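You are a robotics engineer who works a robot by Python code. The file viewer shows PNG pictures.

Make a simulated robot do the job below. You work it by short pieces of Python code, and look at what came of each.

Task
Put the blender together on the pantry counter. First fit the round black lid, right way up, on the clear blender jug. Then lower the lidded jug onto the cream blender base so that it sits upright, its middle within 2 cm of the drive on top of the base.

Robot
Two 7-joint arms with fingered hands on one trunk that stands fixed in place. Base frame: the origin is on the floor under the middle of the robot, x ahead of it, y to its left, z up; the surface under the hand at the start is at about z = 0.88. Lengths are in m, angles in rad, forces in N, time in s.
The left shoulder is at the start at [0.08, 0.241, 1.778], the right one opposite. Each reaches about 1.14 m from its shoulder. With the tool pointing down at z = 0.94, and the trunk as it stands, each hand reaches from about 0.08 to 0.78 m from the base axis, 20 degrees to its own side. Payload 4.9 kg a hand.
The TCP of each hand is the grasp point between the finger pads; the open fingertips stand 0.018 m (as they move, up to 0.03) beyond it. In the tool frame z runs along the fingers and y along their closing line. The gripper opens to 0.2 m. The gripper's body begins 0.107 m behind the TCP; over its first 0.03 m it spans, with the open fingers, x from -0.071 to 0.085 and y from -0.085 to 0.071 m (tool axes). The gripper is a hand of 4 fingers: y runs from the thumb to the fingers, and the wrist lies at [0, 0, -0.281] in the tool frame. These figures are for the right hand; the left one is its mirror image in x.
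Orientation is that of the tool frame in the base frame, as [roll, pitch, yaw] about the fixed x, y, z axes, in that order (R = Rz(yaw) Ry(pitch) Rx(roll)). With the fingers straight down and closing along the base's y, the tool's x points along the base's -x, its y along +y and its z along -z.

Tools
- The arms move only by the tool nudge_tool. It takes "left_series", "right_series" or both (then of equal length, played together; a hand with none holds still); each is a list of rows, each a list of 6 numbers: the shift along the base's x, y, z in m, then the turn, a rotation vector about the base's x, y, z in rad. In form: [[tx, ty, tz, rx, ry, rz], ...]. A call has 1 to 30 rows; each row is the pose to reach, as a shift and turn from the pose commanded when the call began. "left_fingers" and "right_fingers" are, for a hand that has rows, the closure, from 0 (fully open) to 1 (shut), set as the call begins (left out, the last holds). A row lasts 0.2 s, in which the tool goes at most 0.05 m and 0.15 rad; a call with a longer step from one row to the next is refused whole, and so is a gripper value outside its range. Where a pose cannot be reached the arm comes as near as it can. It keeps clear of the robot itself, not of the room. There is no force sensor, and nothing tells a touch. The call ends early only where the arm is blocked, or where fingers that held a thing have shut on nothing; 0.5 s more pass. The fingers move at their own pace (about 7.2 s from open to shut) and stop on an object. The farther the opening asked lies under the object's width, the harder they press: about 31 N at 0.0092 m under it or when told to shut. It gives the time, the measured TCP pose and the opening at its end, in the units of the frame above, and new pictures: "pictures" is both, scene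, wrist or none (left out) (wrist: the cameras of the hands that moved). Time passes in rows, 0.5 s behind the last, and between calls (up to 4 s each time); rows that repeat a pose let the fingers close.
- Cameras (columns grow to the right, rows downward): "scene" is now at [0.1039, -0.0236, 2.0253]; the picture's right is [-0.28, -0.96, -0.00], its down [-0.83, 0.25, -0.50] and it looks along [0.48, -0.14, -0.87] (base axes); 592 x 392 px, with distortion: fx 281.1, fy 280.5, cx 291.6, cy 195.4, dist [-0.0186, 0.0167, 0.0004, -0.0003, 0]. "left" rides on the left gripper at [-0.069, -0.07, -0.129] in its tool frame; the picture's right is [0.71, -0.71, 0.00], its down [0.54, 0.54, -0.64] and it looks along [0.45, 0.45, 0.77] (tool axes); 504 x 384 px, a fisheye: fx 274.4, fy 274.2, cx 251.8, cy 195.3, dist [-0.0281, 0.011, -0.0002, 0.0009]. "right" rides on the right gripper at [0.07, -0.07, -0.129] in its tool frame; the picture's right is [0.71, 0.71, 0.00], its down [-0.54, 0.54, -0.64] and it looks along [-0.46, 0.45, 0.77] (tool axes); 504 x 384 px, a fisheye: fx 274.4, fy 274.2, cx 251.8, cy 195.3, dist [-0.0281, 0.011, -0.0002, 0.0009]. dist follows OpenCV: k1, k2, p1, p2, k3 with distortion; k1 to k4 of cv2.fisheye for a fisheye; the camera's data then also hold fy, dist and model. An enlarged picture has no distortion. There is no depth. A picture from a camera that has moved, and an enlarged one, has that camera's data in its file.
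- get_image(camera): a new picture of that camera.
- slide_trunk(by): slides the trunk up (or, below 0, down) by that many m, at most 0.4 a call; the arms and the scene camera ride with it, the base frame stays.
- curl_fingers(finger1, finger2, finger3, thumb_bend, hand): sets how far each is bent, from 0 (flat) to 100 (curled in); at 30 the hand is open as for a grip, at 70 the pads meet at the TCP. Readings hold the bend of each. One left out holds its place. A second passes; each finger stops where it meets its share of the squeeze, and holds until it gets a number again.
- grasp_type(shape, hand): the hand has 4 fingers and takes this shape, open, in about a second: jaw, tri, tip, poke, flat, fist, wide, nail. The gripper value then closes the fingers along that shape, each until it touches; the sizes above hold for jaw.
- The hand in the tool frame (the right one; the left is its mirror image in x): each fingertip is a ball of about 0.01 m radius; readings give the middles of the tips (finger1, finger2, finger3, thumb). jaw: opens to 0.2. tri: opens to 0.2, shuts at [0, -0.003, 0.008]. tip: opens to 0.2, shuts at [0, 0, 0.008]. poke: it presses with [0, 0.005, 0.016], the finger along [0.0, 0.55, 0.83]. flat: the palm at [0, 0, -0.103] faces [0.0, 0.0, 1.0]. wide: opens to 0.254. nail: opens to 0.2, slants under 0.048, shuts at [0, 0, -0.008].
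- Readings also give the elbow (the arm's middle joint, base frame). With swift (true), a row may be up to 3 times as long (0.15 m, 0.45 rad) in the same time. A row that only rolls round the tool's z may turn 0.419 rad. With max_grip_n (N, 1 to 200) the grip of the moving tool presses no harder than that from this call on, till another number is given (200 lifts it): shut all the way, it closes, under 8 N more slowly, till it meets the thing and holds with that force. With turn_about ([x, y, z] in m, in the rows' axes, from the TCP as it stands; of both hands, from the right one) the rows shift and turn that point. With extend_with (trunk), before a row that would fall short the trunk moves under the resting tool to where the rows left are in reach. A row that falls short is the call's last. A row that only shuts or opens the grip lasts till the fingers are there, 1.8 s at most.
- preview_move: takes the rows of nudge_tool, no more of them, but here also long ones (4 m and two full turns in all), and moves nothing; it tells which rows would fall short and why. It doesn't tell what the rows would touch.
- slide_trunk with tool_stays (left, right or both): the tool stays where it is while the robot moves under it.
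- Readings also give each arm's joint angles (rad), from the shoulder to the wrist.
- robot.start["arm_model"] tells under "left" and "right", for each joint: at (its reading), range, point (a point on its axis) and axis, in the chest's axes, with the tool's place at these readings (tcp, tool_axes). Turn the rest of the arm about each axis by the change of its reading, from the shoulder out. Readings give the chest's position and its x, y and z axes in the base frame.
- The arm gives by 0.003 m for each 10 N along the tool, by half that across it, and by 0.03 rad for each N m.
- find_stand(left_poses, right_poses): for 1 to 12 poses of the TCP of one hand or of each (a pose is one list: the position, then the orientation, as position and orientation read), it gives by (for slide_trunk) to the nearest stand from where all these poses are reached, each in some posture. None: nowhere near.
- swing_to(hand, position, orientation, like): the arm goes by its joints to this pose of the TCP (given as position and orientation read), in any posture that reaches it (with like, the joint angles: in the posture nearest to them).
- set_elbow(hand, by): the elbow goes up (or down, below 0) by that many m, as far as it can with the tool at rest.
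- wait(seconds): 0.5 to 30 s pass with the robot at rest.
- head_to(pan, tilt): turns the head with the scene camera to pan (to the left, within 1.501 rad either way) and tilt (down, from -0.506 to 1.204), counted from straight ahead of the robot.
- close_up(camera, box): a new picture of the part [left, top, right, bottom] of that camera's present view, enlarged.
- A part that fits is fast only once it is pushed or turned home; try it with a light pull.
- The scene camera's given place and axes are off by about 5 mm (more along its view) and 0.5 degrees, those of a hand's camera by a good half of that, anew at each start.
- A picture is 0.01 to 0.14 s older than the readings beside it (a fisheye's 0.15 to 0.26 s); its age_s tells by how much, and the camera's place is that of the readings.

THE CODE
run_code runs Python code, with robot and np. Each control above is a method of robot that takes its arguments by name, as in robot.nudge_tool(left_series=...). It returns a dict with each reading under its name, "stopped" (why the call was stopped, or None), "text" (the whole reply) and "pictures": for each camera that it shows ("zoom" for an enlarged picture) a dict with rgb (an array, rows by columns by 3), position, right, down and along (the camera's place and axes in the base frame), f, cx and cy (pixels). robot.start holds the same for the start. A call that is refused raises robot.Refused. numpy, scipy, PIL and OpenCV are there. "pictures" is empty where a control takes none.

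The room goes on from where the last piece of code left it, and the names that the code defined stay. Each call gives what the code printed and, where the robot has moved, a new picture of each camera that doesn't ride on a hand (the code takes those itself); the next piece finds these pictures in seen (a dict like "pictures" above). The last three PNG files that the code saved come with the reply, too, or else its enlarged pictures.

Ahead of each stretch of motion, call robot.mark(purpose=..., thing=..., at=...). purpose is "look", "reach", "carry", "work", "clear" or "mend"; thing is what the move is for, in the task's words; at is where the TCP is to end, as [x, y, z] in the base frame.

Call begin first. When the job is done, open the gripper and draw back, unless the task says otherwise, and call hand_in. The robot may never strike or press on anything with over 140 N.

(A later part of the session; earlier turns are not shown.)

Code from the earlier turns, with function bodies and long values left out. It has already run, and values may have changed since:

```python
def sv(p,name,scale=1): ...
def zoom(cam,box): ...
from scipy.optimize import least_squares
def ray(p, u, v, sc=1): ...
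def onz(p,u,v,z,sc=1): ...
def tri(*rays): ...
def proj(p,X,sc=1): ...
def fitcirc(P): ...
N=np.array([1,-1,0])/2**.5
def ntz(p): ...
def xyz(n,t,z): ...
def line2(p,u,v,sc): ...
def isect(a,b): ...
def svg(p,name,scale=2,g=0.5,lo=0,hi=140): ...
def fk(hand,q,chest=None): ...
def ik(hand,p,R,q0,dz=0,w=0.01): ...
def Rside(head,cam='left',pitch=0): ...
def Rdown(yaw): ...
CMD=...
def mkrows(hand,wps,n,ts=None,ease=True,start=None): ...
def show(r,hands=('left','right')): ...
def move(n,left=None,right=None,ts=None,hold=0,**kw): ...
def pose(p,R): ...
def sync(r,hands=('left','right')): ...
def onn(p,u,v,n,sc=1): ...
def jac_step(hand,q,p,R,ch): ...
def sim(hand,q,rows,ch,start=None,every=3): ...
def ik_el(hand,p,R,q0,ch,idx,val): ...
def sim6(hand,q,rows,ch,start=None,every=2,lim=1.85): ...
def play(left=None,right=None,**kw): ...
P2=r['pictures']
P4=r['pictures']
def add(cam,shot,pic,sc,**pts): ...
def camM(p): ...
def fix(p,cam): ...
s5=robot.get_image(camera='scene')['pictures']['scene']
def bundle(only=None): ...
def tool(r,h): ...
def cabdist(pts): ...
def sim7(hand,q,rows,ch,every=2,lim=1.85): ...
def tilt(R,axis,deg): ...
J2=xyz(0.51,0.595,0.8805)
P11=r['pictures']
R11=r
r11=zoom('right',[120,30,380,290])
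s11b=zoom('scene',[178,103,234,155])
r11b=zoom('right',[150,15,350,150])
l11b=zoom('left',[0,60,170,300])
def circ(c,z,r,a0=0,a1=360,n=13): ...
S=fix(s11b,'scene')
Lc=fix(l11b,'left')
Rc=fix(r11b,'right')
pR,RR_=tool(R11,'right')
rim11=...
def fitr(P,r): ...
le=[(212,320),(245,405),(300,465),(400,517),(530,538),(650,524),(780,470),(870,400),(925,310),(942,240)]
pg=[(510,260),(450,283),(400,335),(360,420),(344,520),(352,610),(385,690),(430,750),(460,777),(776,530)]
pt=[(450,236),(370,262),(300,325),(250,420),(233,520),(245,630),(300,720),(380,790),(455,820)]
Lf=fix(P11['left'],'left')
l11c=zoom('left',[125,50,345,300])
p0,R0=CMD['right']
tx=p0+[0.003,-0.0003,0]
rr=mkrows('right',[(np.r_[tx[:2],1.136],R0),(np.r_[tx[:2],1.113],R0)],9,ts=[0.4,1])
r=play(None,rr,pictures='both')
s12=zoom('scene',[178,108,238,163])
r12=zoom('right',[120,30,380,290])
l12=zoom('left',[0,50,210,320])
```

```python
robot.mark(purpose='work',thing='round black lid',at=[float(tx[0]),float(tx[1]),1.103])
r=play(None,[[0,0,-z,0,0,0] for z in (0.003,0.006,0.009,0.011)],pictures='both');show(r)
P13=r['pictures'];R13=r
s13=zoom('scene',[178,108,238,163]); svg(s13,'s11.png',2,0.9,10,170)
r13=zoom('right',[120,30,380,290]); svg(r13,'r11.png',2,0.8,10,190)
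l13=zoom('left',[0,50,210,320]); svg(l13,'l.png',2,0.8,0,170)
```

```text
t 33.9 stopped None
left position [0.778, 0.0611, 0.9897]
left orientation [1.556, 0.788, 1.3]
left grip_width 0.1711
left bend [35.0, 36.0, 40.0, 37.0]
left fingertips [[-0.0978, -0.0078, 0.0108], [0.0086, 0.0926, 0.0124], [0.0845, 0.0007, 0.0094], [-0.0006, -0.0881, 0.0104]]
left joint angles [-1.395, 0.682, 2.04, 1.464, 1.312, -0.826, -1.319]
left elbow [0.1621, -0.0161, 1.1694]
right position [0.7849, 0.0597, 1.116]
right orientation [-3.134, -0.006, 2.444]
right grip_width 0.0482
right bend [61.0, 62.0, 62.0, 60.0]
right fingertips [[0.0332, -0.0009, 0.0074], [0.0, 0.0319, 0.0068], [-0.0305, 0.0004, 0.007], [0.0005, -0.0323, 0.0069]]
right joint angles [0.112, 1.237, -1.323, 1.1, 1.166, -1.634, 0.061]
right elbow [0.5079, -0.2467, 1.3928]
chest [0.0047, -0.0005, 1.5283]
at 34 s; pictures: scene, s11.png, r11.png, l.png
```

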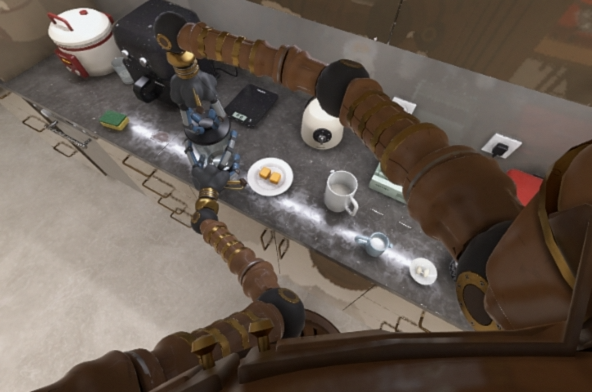

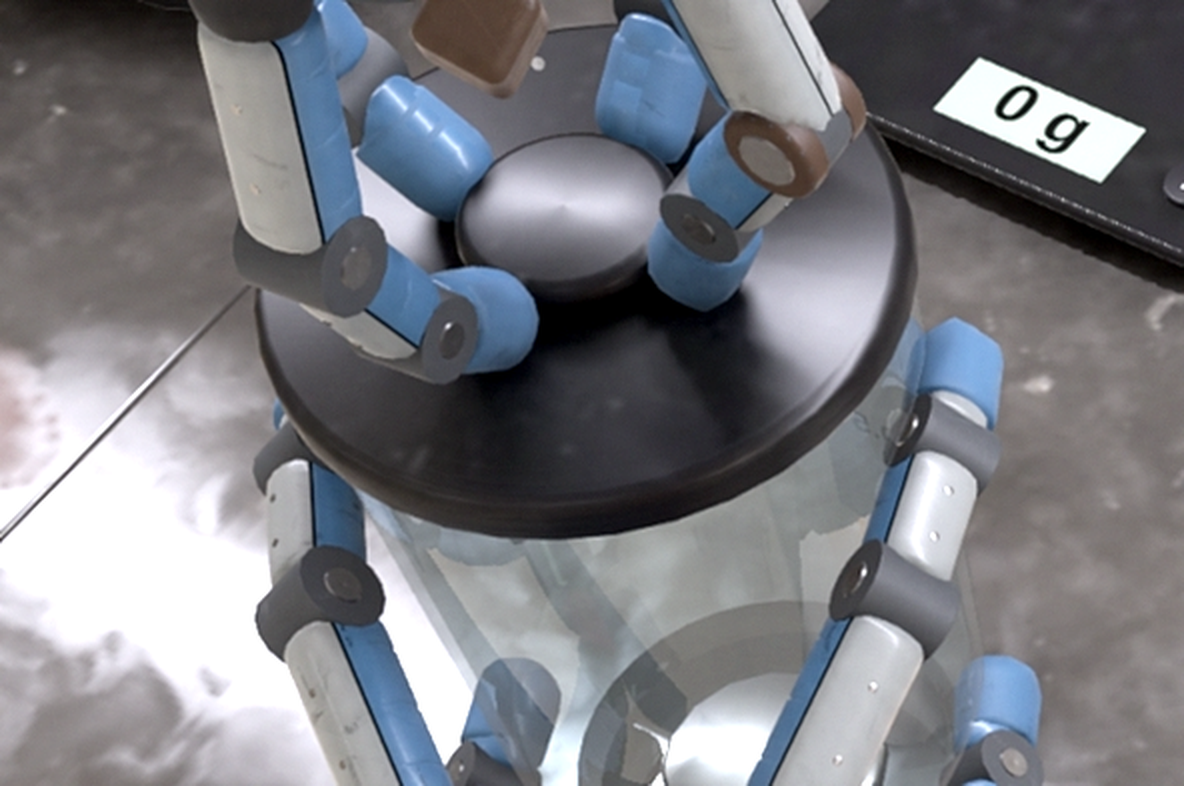

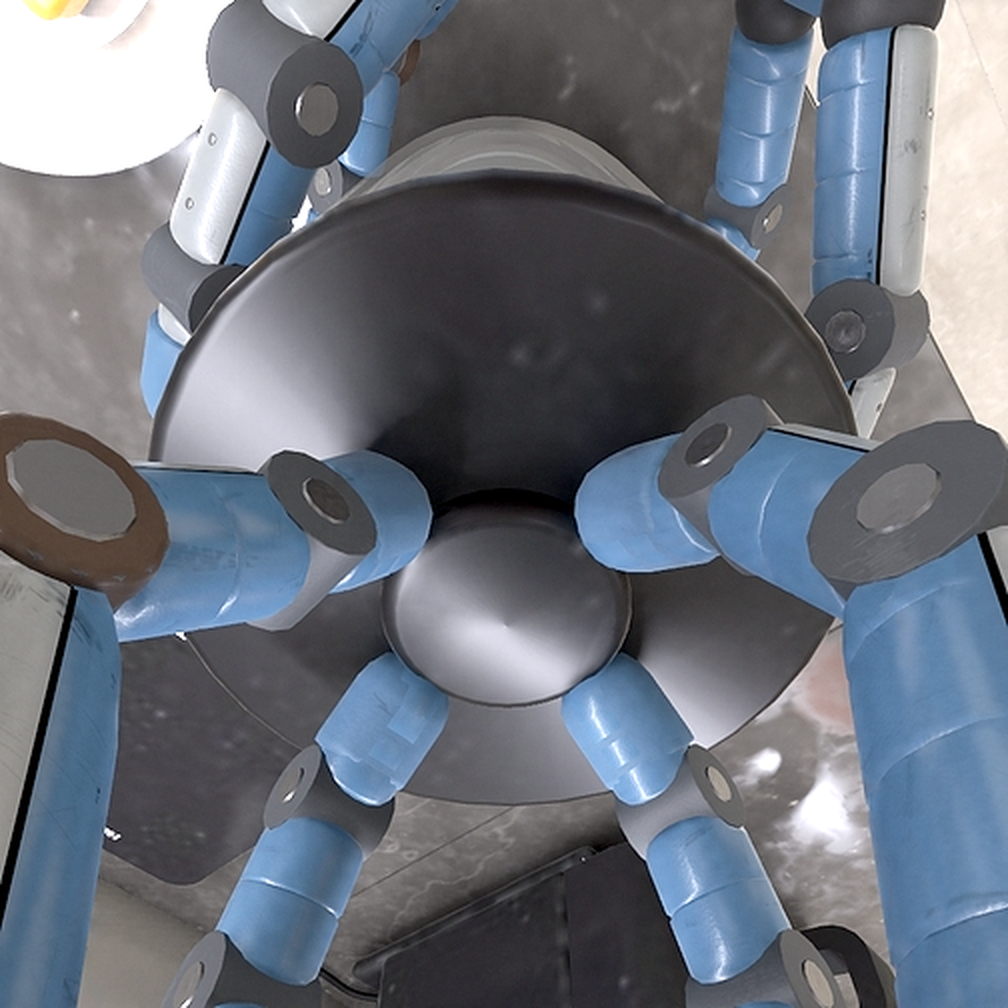

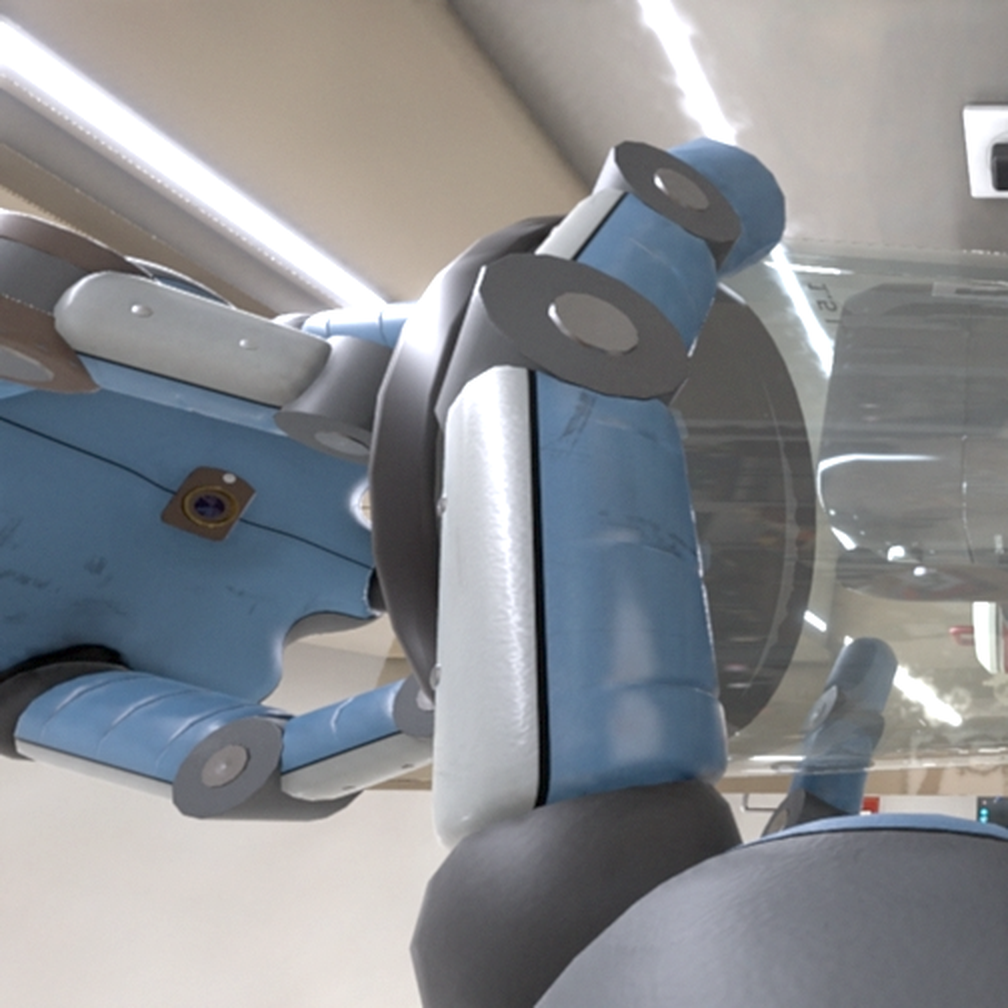

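```python
robot.mark(purpose='work',thing='round black lid',at=[float(tx[0]),float(tx[1]),1.12])
r=play(None,[[0,0,z,0,0,0] for z in (0.005,0.010,0.014,0.0165,0.018)],pictures='both');show(r);print(CMD['right'][0])
P14=r['pictures'];R14=r
s14=zoom('scene',[178,108,238,163]); svg(s14,'s11.png',2,0.9,10,170)
r14=zoom('right',[120,30,380,290]); svg(r14,'r11.png',2,0.8,10,190)
l14=zoom('left',[0,50,210,320]); svg(l14,'l.png',2,0.8,0,170)
```

```text
t 35.4 stopped None
left position [0.7784, 0.0609, 0.9896]
left orientation [1.573, 0.791, 1.309]
left grip_width 0.1711
left bend [35.0, 36.0, 40.0, 37.0]
left fingertips [[-0.0978, -0.0078, 0.0108], [0.008, 0.0925, 0.0119], [0.085, 0.002, 0.009], [-0.0006, -0.0881, 0.0104]]
left joint angles [-1.405, 0.686, 2.044, 1.482, 1.292, -0.82, -1.295]
left elbow [0.1599, -0.0165, 1.1707]
right position [0.7855, 0.0589, 1.1199]
right orientation [3.141, 0.0, 2.444]
right grip_width 0.0478
right bend [61.0, 62.0, 62.0, 60.0]
right fingertips [[0.0332, -0.0009, 0.0074], [0.0, 0.0319, 0.0068], [-0.0305, 0.0004, 0.007], [0.0005, -0.0323, 0.0069]]
right joint angles [0.124, 1.236, -1.319, 1.131, 1.157, -1.641, 0.075]
right elbow [0.5085, -0.2529, 1.3883]
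chest [0.0081, -0.0011, 1.5281]
[0.7844 0.0598 1.12  ]
at 35 s; pictures: scene, s11.png, r11.png, l.png
```

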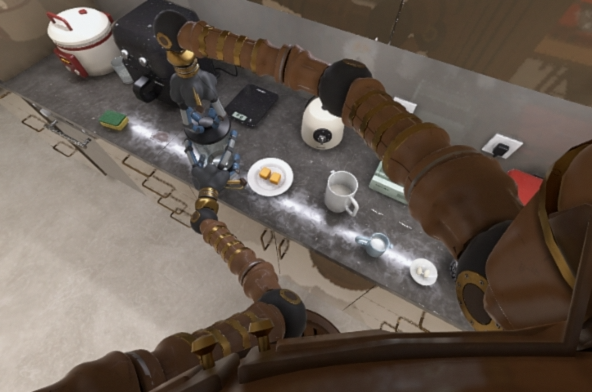

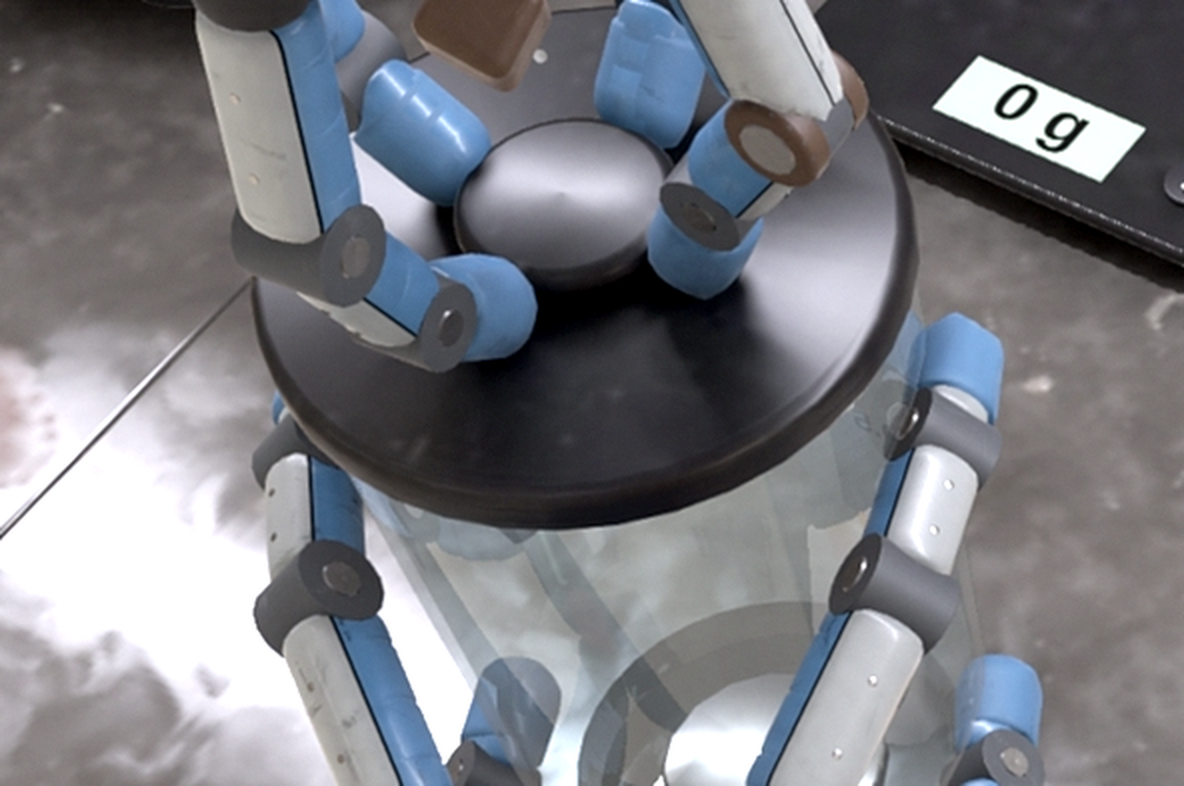

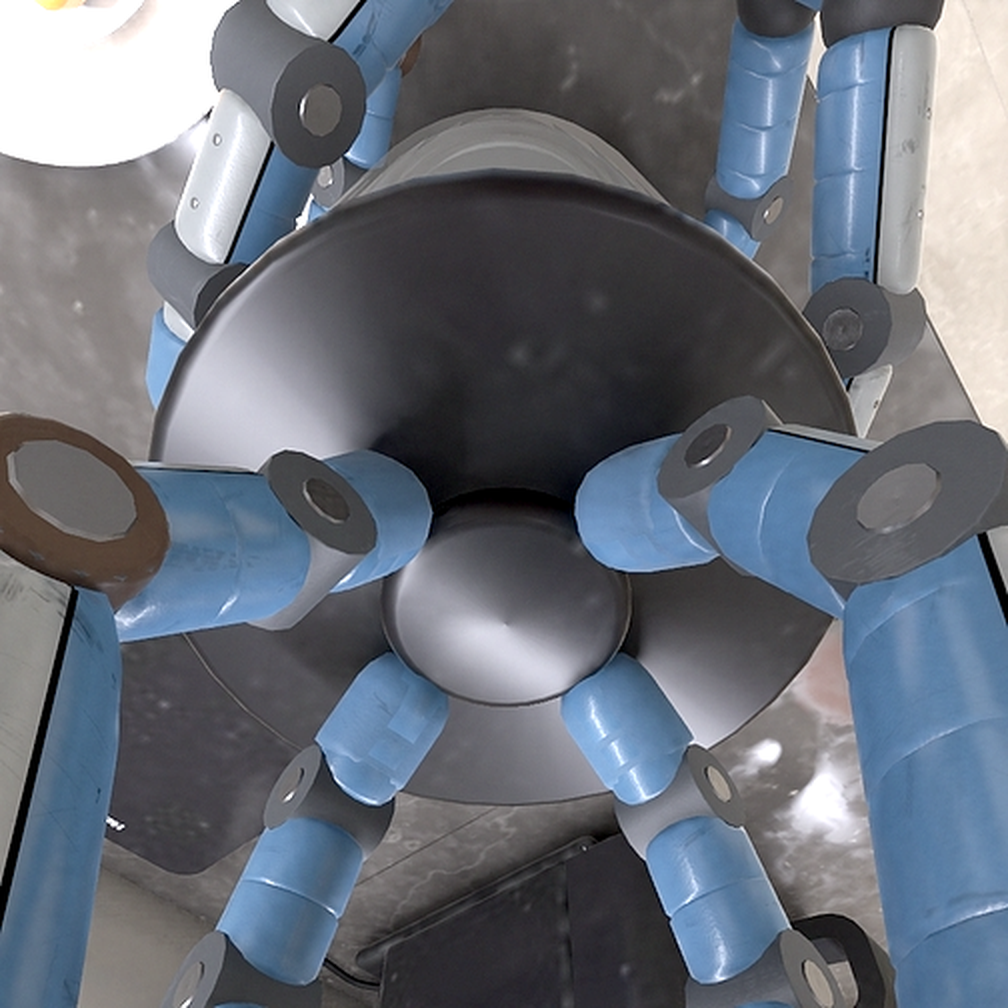

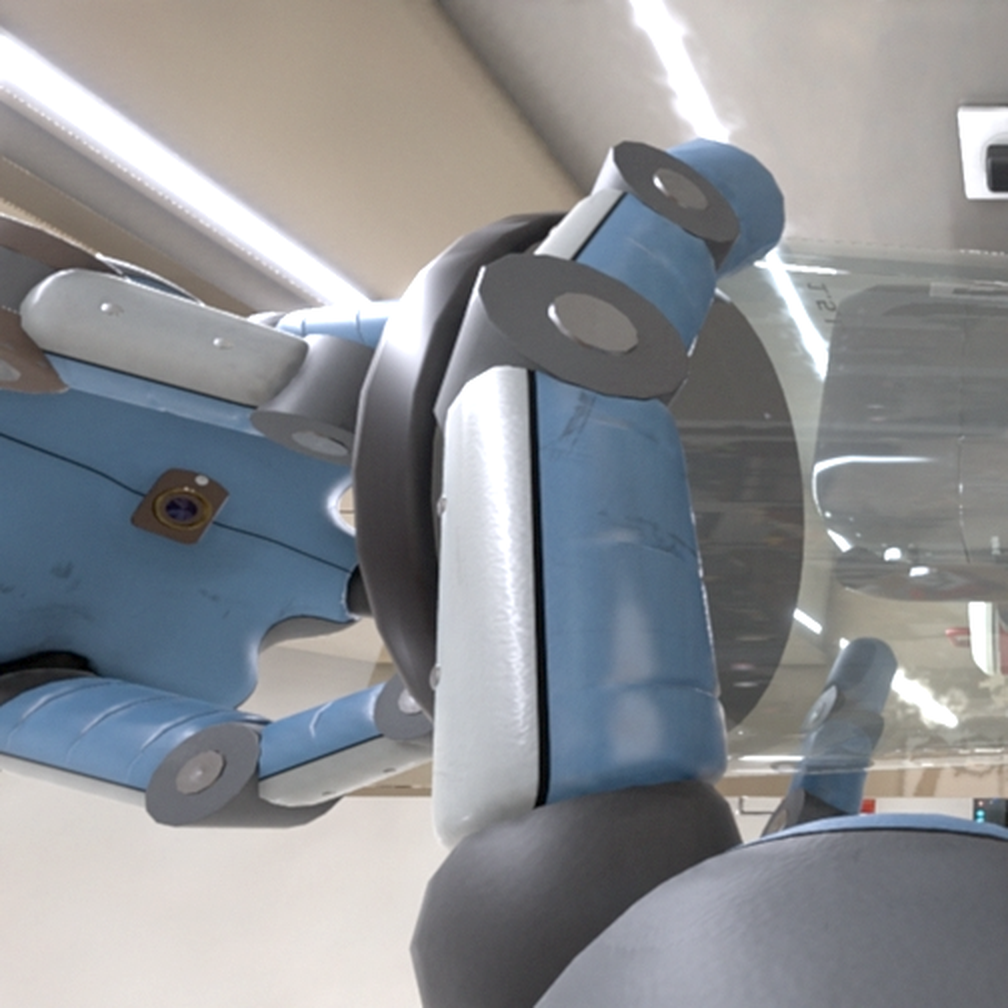

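```python
farrim=[(100,200),(150,300),(183,400),(202,500),(197,640),(170,745),(110,850)]
for z in (1.085,1.087,1.089): print('rim',z,fitr([onz(fix(l11c,'left'),*q,z,2) for q in farrim],0.068))
fl=[(722,285),(770,335),(800,410),(815,510),(805,620),(775,690),(732,735),(545,217)]
for z in (1.085,1.087,1.089): print('flange',z,fitcirc([onz(fix(l13,'left'),*q,z,2) for q in fl]),fitr([onz(fix(l13,'left'),*q,z,2) for q in fl],0.0738))
print('apex pressed',onz(fix(s13,'scene'),564,205,1.113,2),'hover',onz(S,550,171,1.151,2))
le13=[(259,335),(290,415),(340,472),(430,520),(550,539),(660,525),(770,478),(850,420),(902,340),(918,265)]
print('lid edge pressed',fitcirc([onz(fix(s13,'scene'),*q,1.087,2) for q in le13]))
l14b=zoom('left',[105,60,185,300]); svg(l14b,'l.png',2,1,40,150)
a=np.concatenate([l13['rgb'][120:390,330:440],l12['rgb'][120:390,330:440],l14['rgb'][120:390,330:440]],1);svg({'rgb':a},'cmp.png',4,1,40,130)
```

```text
rim 1.085 (array([0.7844, 0.057 ]), 0.00113)
rim 1.087 (array([0.7895, 0.0589]), 0.00102)
rim 1.089 (array([0.7946, 0.0609]), 0.00115)
flange 1.085 (array([0.7972, 0.0638]), np.float64(0.0758), 0.00463) (array([0.7989, 0.0643]), 0.00471)
flange 1.087 (array([0.8008, 0.0652]), np.float64(0.0774), 0.00473) (array([0.804 , 0.0659]), 0.00499)
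flange 1.089 (array([0.8044, 0.0665]), np.float64(0.079), 0.00483) (array([0.8089, 0.0675]), 0.00535)
apex pressed [0.7848 0.062  1.113 ] hover [0.7811 0.061  1.151 ]
lid edge pressed (array([0.7857, 0.0618]), np.float64(0.0742), 0.0005)
at 35 s; pictures: l.png, cmp.png
```

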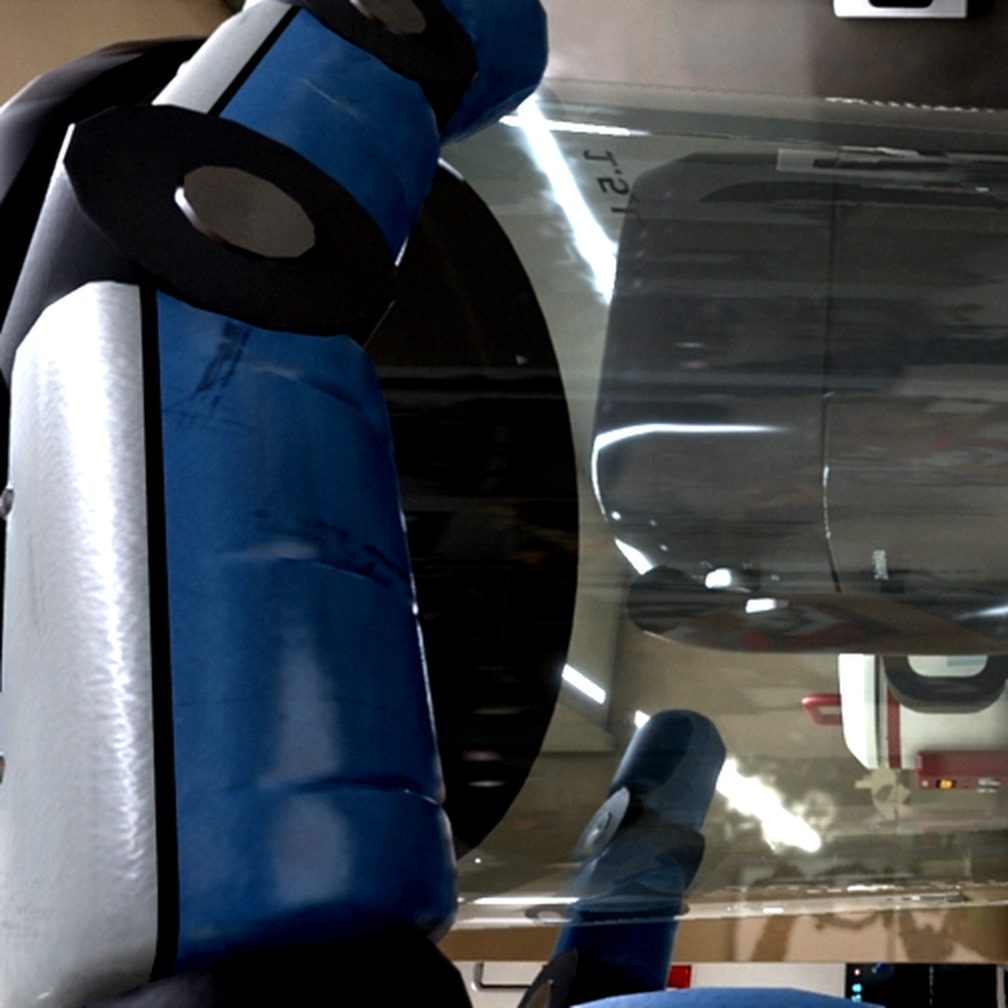

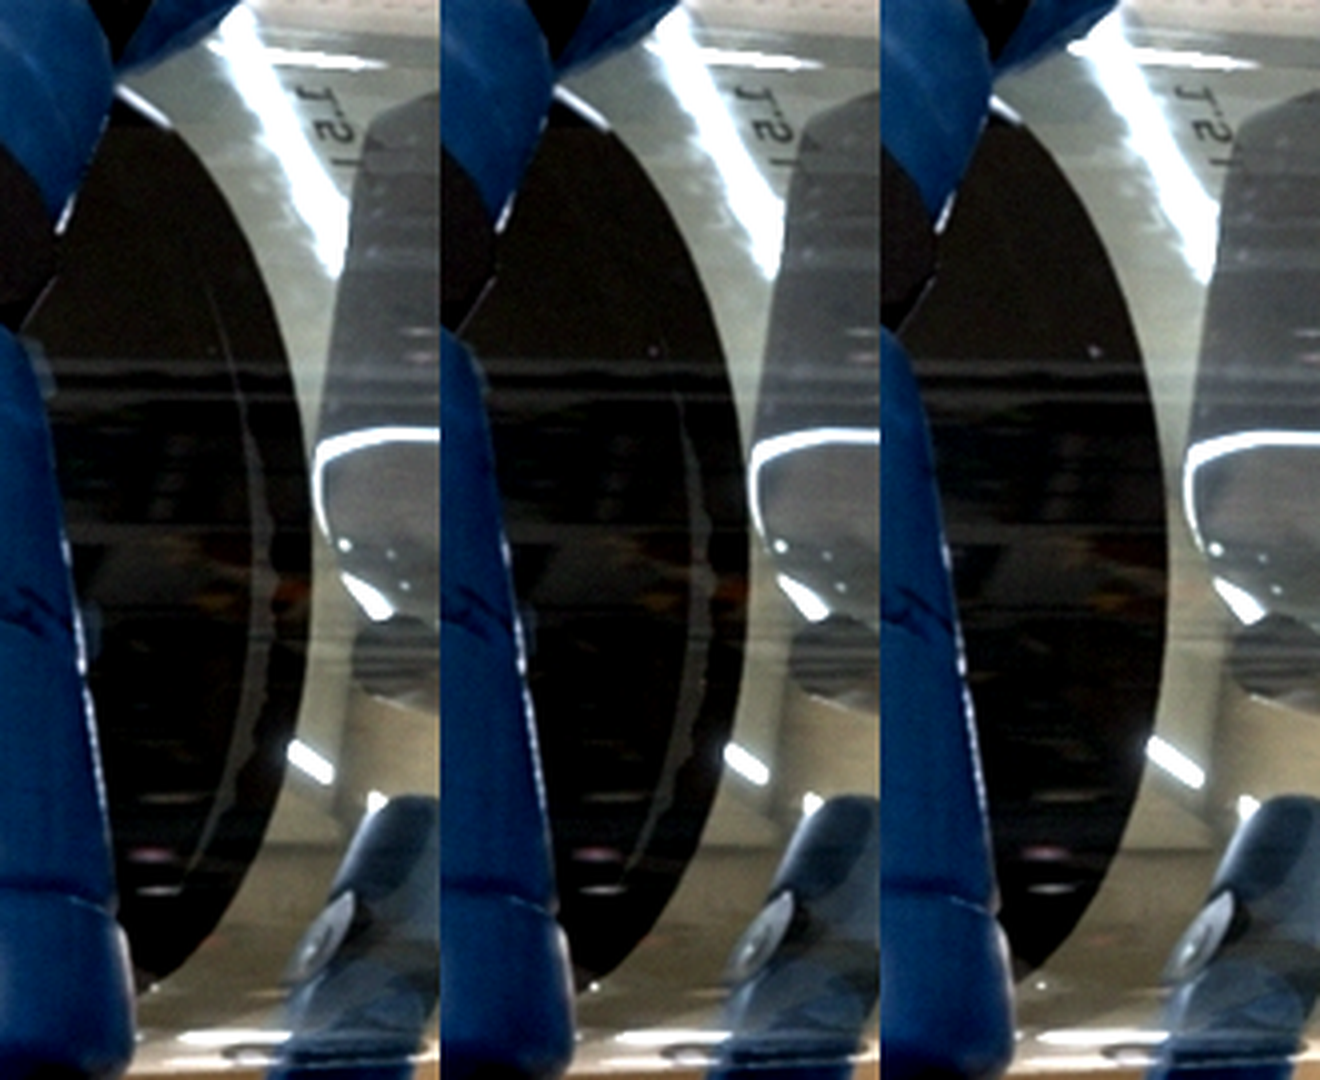

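```python
p0,R0=CMD['right'];tx=p0+[-0.0008,-0.0011,0]
robot.mark(purpose='work',thing='round black lid',at=[float(tx[0]),float(tx[1]),1.097])
zs=[1.128,1.136,1.138,1.132,1.124,1.118,1.113,1.108,1.103,1.099,1.096,1.096]
rr=[[*(min(1,(i+1)/3)*(tx-p0)[:2]),z-p0[2],0,0,0] for i,z in enumerate(zs)]
r=play(None,rr,pictures='both');show(r);print(CMD['right'][0])
P15=r['pictures'];R15=r
s15=zoom('scene',[178,108,238,163]); svg(s15,'s11.png',2,0.9,10,170)
l15=zoom('left',[0,50,210,320]); svg(l15,'l.png',2,0.8,0,170)
l15b=zoom('left',[105,60,185,300]); svg(l15b,'l2.png',2,0.8,40,130)
l15c=zoom('left',[125,75,195,145])
```

```text
t 38.3 stopped None
left position [0.7784, 0.0621, 0.9888]
left orientation [1.553, 0.787, 1.298]
left grip_width 0.1711
left bend [35.0, 36.0, 40.0, 37.0]
left fingertips [[-0.0978, -0.0078, 0.0108], [0.0091, 0.0931, 0.0113], [0.0845, 0.0001, 0.0087], [-0.0006, -0.0881, 0.0104]]
left joint angles [-1.389, 0.681, 2.037, 1.456, 1.318, -0.826, -1.325]
left elbow [0.1653, -0.0173, 1.1682]
right position [0.785, 0.0582, 1.1163]
right orientation [-3.133, -0.003, 2.447]
right grip_width 0.0487
right bend [61.0, 62.0, 62.0, 60.0]
right fingertips [[0.0332, -0.0009, 0.0074], [0.0, 0.0319, 0.0068], [-0.0305, 0.0004, 0.007], [0.0005, -0.0323, 0.0069]]
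right joint angles [0.11, 1.236, -1.321, 1.096, 1.162, -1.635, 0.056]
right elbow [0.5071, -0.2473, 1.3923]
chest [0.0036, -0.0006, 1.5285]
[0.7836 0.0587 1.096 ]
at 38 s; pictures: scene, s11.png, l.png, l2.png
```

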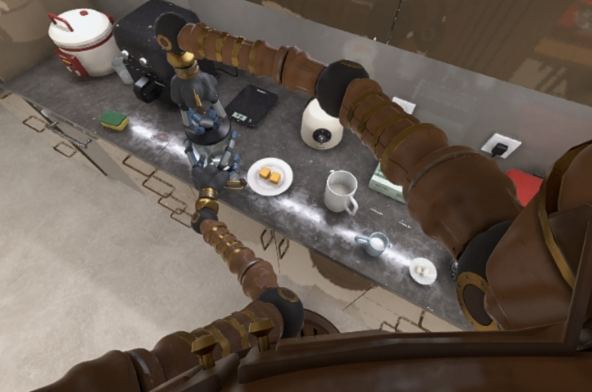

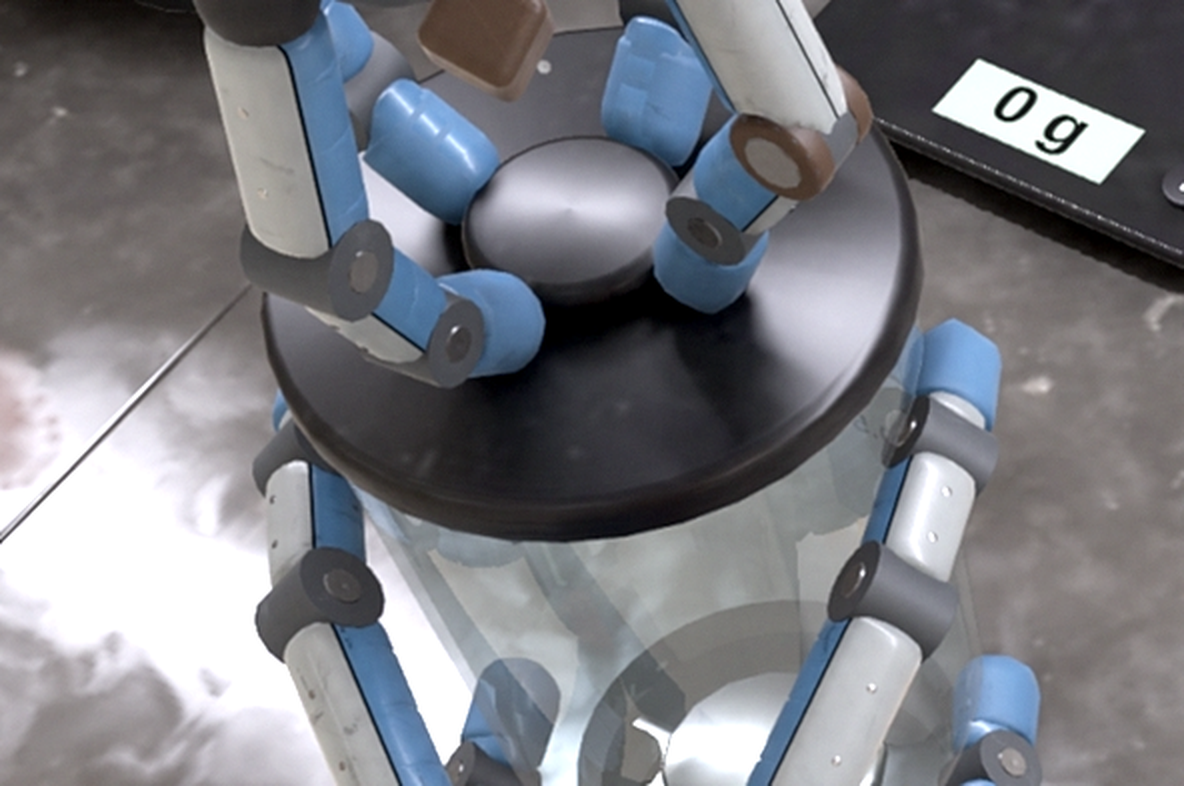

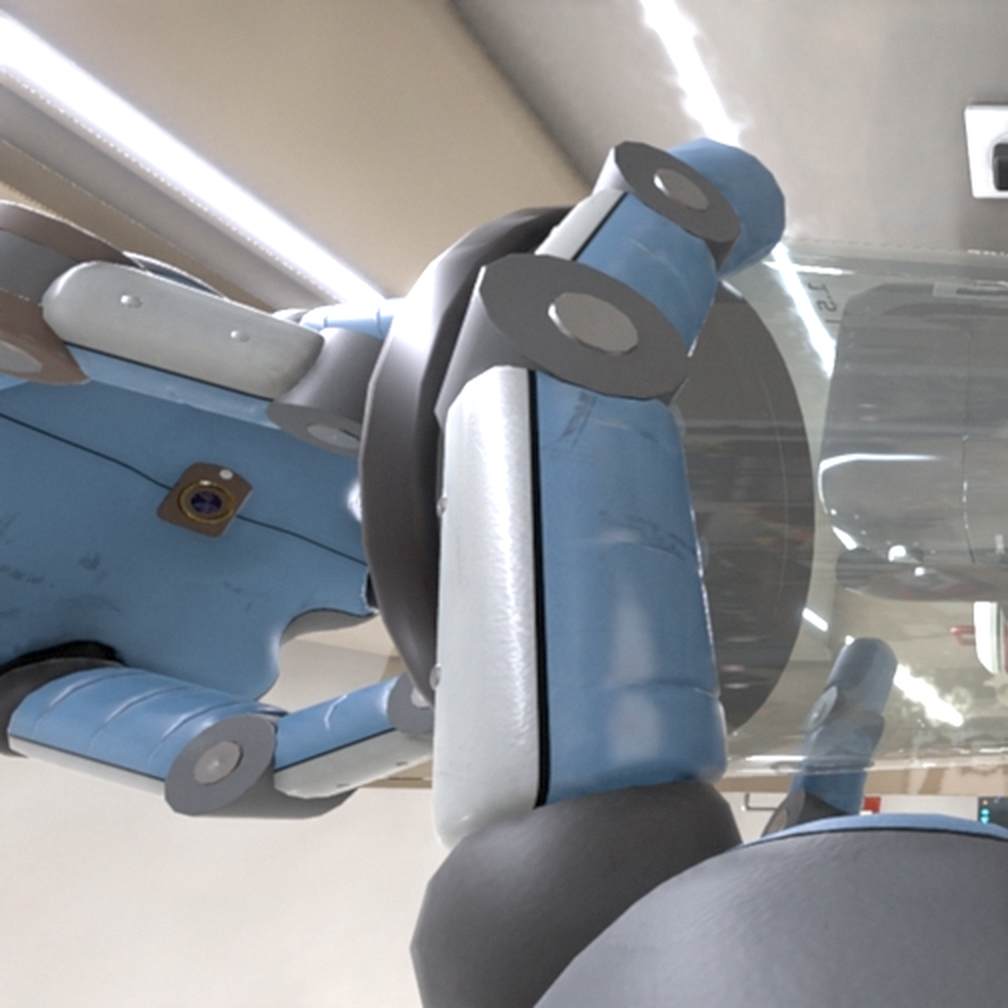

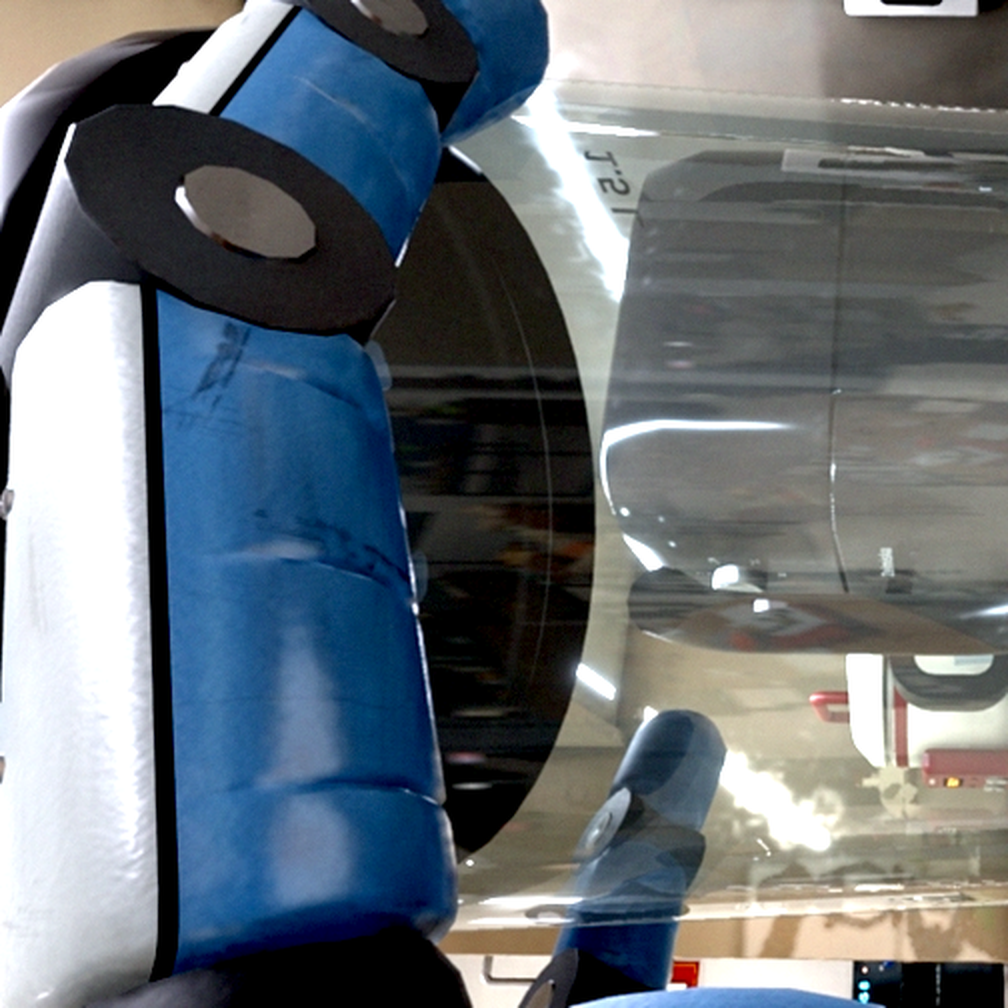

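```python
robot.mark(purpose='work',thing='round black lid',at=[float(tx[0]),float(tx[1]),1.118])
r=play(None,[[0,0,z,0,0,0] for z in (0.006,0.012,0.017,0.020,0.0215,0.022)],pictures='both');show(r);print(CMD['right'][0])
P16=r['pictures'];R16=r
l16=zoom('left',[0,50,210,320]); svg(l16,'l.png',2,0.8,0,170)
l16b=zoom('left',[105,60,185,300]); svg(l16b,'l2.png',2,0.8,40,130)
l16c=zoom('left',[125,75,195,145])
svg({'rgb':np.concatenate([l15c['rgb'],l16c['rgb']],1)},'cmp.png',1.5,0.8,40,140)
```

```text
t 40.1 stopped None
left position [0.7797, 0.0602, 0.9892]
left orientation [1.573, 0.789, 1.308]
left grip_width 0.1711
left bend [35.0, 36.0, 40.0, 37.0]
left fingertips [[-0.0978, -0.0078, 0.0108], [0.008, 0.0929, 0.0126], [0.0851, 0.0021, 0.009], [-0.0006, -0.0881, 0.0104]]
left joint angles [-1.405, 0.686, 2.044, 1.48, 1.295, -0.82, -1.299]
left elbow [0.1615, -0.016, 1.1691]
right position [0.7844, 0.0573, 1.119]
right orientation [-3.141, 0.001, 2.445]
right grip_width 0.0485
right bend [61.0, 62.0, 62.0, 60.0]
right fingertips [[0.0332, -0.0009, 0.0074], [0.0, 0.0319, 0.0068], [-0.0305, 0.0004, 0.007], [0.0005, -0.0323, 0.0069]]
right joint angles [0.127, 1.23, -1.318, 1.138, 1.152, -1.642, 0.075]
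right elbow [0.5063, -0.2568, 1.39]
chest [0.0079, -0.0013, 1.5276]
[0.7836 0.0587 1.118 ]
at 40 s; pictures: scene, l.png, l2.png, cmp.png
```

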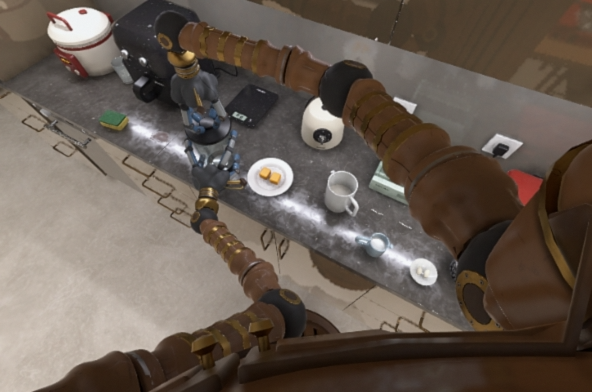

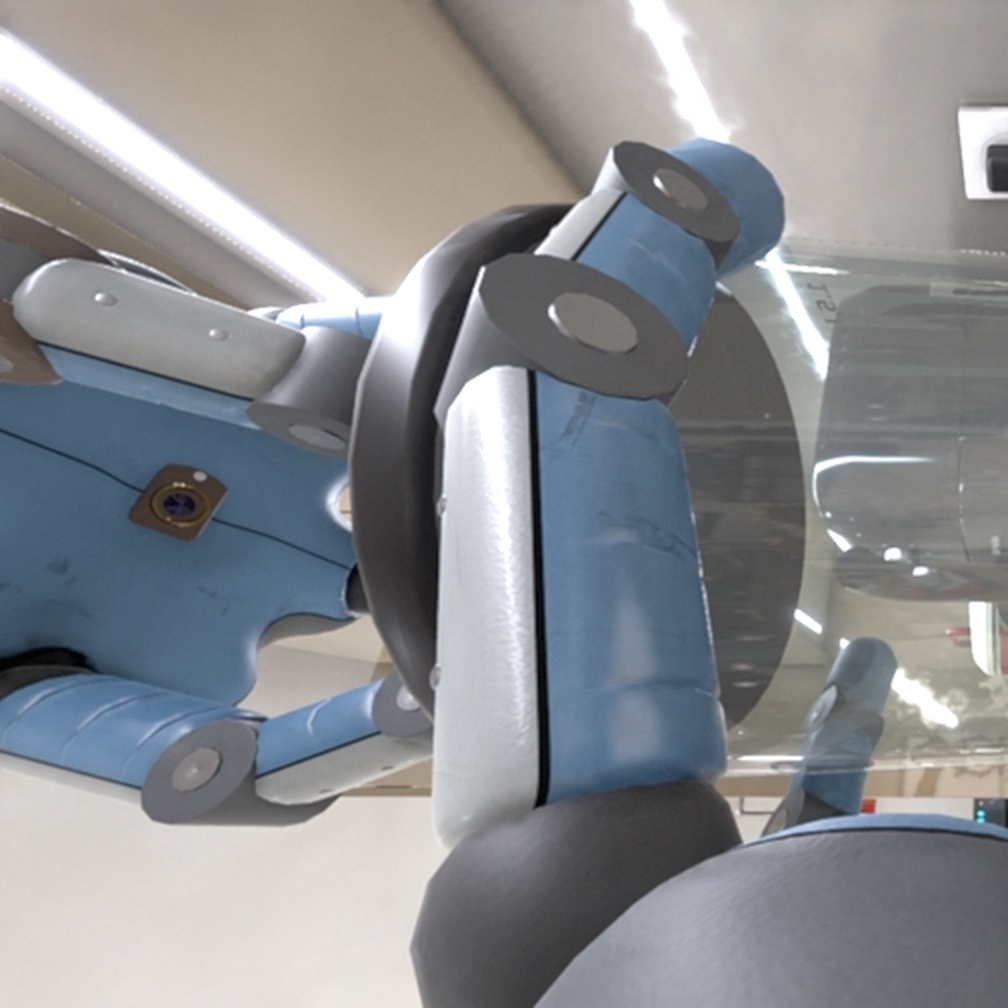

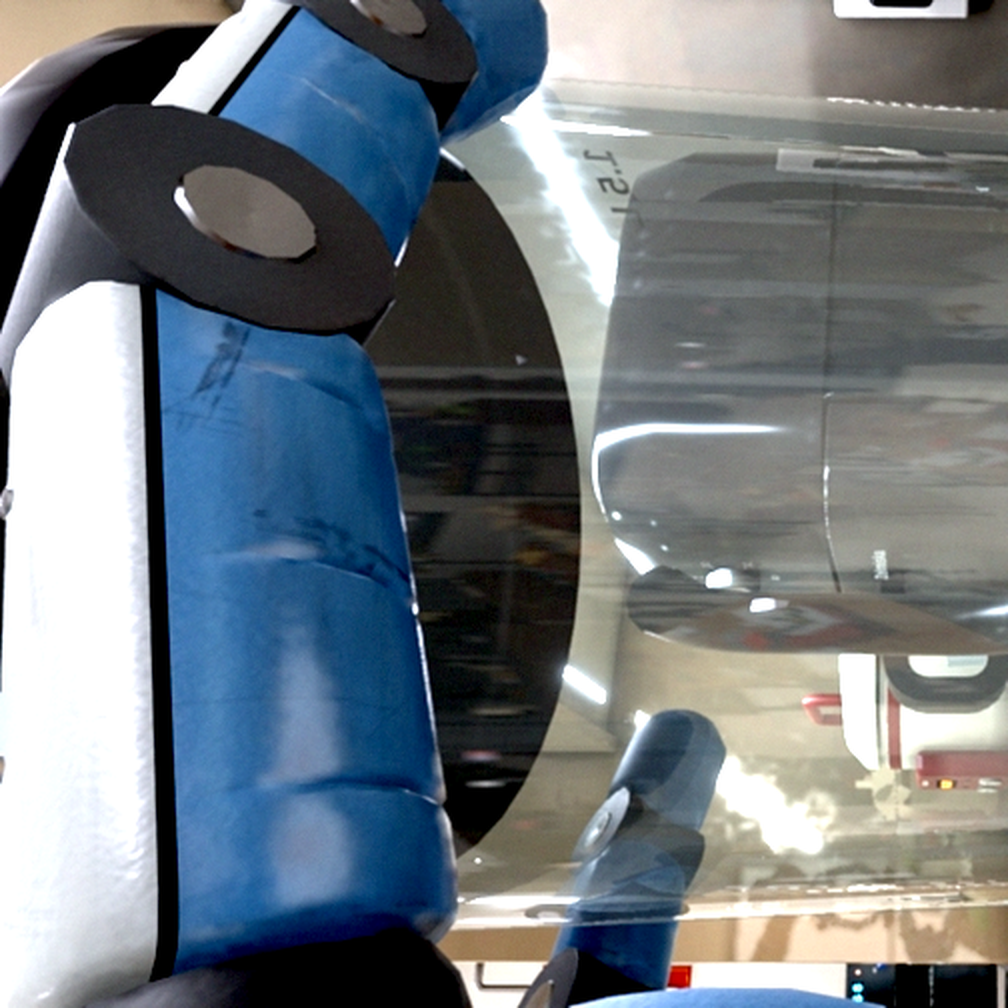

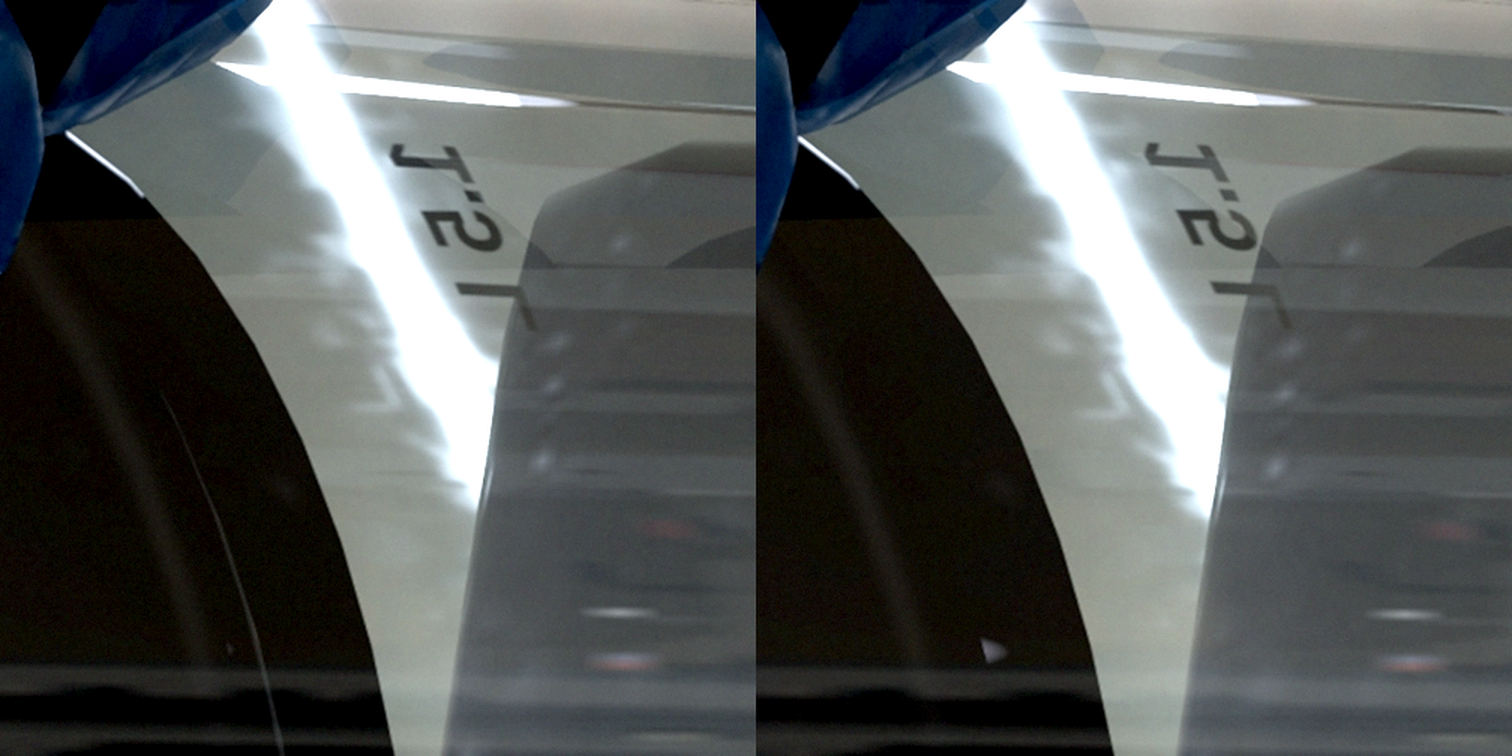

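```python
robot.mark(purpose='work',thing='round black lid',at=[0.7838,0.059,1.11])
r=play(None,[[0.0002,0.0003,-z,0,0,0] for z in (0.003,0.007,0.011,0.012,0.007,0.003)])
robot.mark(purpose='clear',thing='round black lid',at=[0.41,-0.42,1.09])
r=play(None,[[0,0,0,0,0,0]],right_fingers=0.64,pictures='both');show(r);print(CMD['right'][0])
P17=r['pictures'];R17=r
s17=zoom('scene',[178,108,238,163]); svg(s17,'s11.png',2,0.9,10,170)
l17b=zoom('left',[105,60,185,300]); svg(l17b,'l2.png',2,0.8,40,130)
l17c=zoom('left',[125,75,195,145])
svg({'rgb':np.concatenate([l15c['rgb'],l17c['rgb']],1)},'cmp.png',1.5,0.8,40,140)
ch=np.array(R17['chest position'])
Y=np.array([0,1.,0])
rw=[(xyz(0.508,0.585,1.15),Rdown(-40)),(xyz(0.48,0.45,1.145),tilt(Rdown(-41),N,8)),(xyz(0.50,0.24,1.10),tilt(Rdown(-41),N,10)),(xyz(0.585,-0.005,1.09),tilt(Rdown(-40),-Y,13))]
rr=mkrows('right',rw,27,ts=[0.17,0.42,0.68,1])
print(np.linalg.norm(np.diff(np.array(rr)[:,:3],axis=0),axis=1).max())
sim7('right',R17['right_joint angles'],rr,ch,lim=1.75)
print('yogurt lid',tri(ray(fix(P4['scene'],'scene'),1083,476,2.5),ray(fix(s5,'scene'),1165,381,2.5)),ntz(tri(ray(fix(s5,'scene'),1018,405,2.5),ray(fix(P2['right'],'right'),240,8,2))[0]))
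```

```text
t 43.3 stopped None
left position [0.7796, 0.0606, 0.9888]
left orientation [1.56, 0.787, 1.3]
left grip_width 0.1711
left bend [35.0, 36.0, 40.0, 37.0]
left fingertips [[-0.0978, -0.0078, 0.0108], [0.008, 0.0929, 0.0126], [0.0851, 0.0021, 0.009], [-0.0006, -0.0881, 0.0104]]
left joint angles [-1.403, 0.684, 2.044, 1.477, 1.307, -0.824, -1.311]
left elbow [0.1607, -0.0174, 1.1702]
right position [0.787, 0.0587, 1.116]
right orientation [3.141, 0.0, 2.446]
right grip_width 0.0791
right bend [56.0, 56.0, 56.0, 54.0]
right fingertips [[0.0463, -0.0001, 0.0071], [0.0001, 0.0458, 0.0075], [-0.0458, 0.0007, 0.0065], [-0.0002, -0.048, 0.0069]]
right joint angles [0.126, 1.243, -1.335, 1.127, 1.169, -1.63, 0.077]
right elbow [0.5086, -0.2521, 1.3901]
chest [0.0082, -0.0004, 1.526]
[0.7838 0.059  1.115 ]
0.04419831960944774
1 [0.783 0.059 1.126] [ 0.13  1.25 -1.33  1.13  1.18 -1.64  0.07] elbow [0.539 0.182 1.394] cab 0.116 0.121
3 [0.78  0.058 1.14 ] [ 0.14  1.26 -1.32  1.15  1.19 -1.66  0.08] elbow [0.543 0.179 1.399] cab 0.111 0.116
5 [0.774 0.055 1.15 ] [ 0.16  1.26 -1.32  1.19  1.19 -1.68  0.1 ] elbow [0.549 0.174 1.401] cab 0.108 0.114
7 [0.754 0.044 1.15 ] [ 0.22  1.24 -1.33  1.32  1.18 -1.69  0.16] elbow [0.564 0.15  1.389] cab 0.103 0.121
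9 [0.708 0.015 1.148] [ 0.38  1.17 -1.36  1.59  1.14 -1.69  0.26] elbow [0.591 0.09  1.36 ] cab 0.102 0.147
11 [ 0.655 -0.024  1.145] [ 0.55  1.1  -1.41  1.84  1.09 -1.71  0.33] elbow [0.607 0.023 1.331] cab 0.111 0.189
13 [ 0.602 -0.077  1.129] [ 0.74  1.04 -1.49  2.04  1.06 -1.72  0.34] elbow [ 0.611 -0.053  1.303] cab 0.129 0.207
15 [ 0.55  -0.145  1.107] [ 0.99  0.99 -1.61  2.21  1.01 -1.71  0.28] elbow [ 0.599 -0.148  1.281] cab 0.149 0.183
17 [ 0.508 -0.209  1.098] [ 1.23  1.   -1.72  2.32  0.99 -1.69  0.19] elbow [ 0.578 -0.235  1.278] cab 0.155 0.183
19 [ 0.474 -0.269  1.094] [ 1.44  1.03 -1.8   2.4   0.98 -1.65  0.09] elbow [ 0.551 -0.31   1.289] cab 0.157 0.179
21 [ 0.448 -0.323  1.092] [ 1.61  1.09 -1.87  2.45  0.96 -1.6  -0.01] elbow [ 0.519 -0.371  1.308] cab 0.154 0.169
23 [ 0.428 -0.369  1.09 ] [ 1.74  1.14 -1.91  2.47  0.94 -1.54 -0.11] elbow [ 0.488 -0.416  1.327] cab 0.148 0.163
25 [ 0.415 -0.404  1.09 ] [ 1.83  1.18 -1.93  2.48  0.93 -1.5  -0.18] elbow [ 0.462 -0.445  1.342] cab 0.143 0.159
26 [ 0.41  -0.417  1.09 ] [ 1.87  1.19 -1.93  2.48  0.92 -1.48 -0.21] elbow [ 0.453 -0.455  1.348] cab 0.141 0.157
yogurt lid (array([ 0.4963, -0.7443,  1.036 ]), array([0.0007, 0.0007])) [ 0.7507 -0.0213  1.0277]
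at 43 s; pictures: scene, s11.png, l2.png, cmp.png
```

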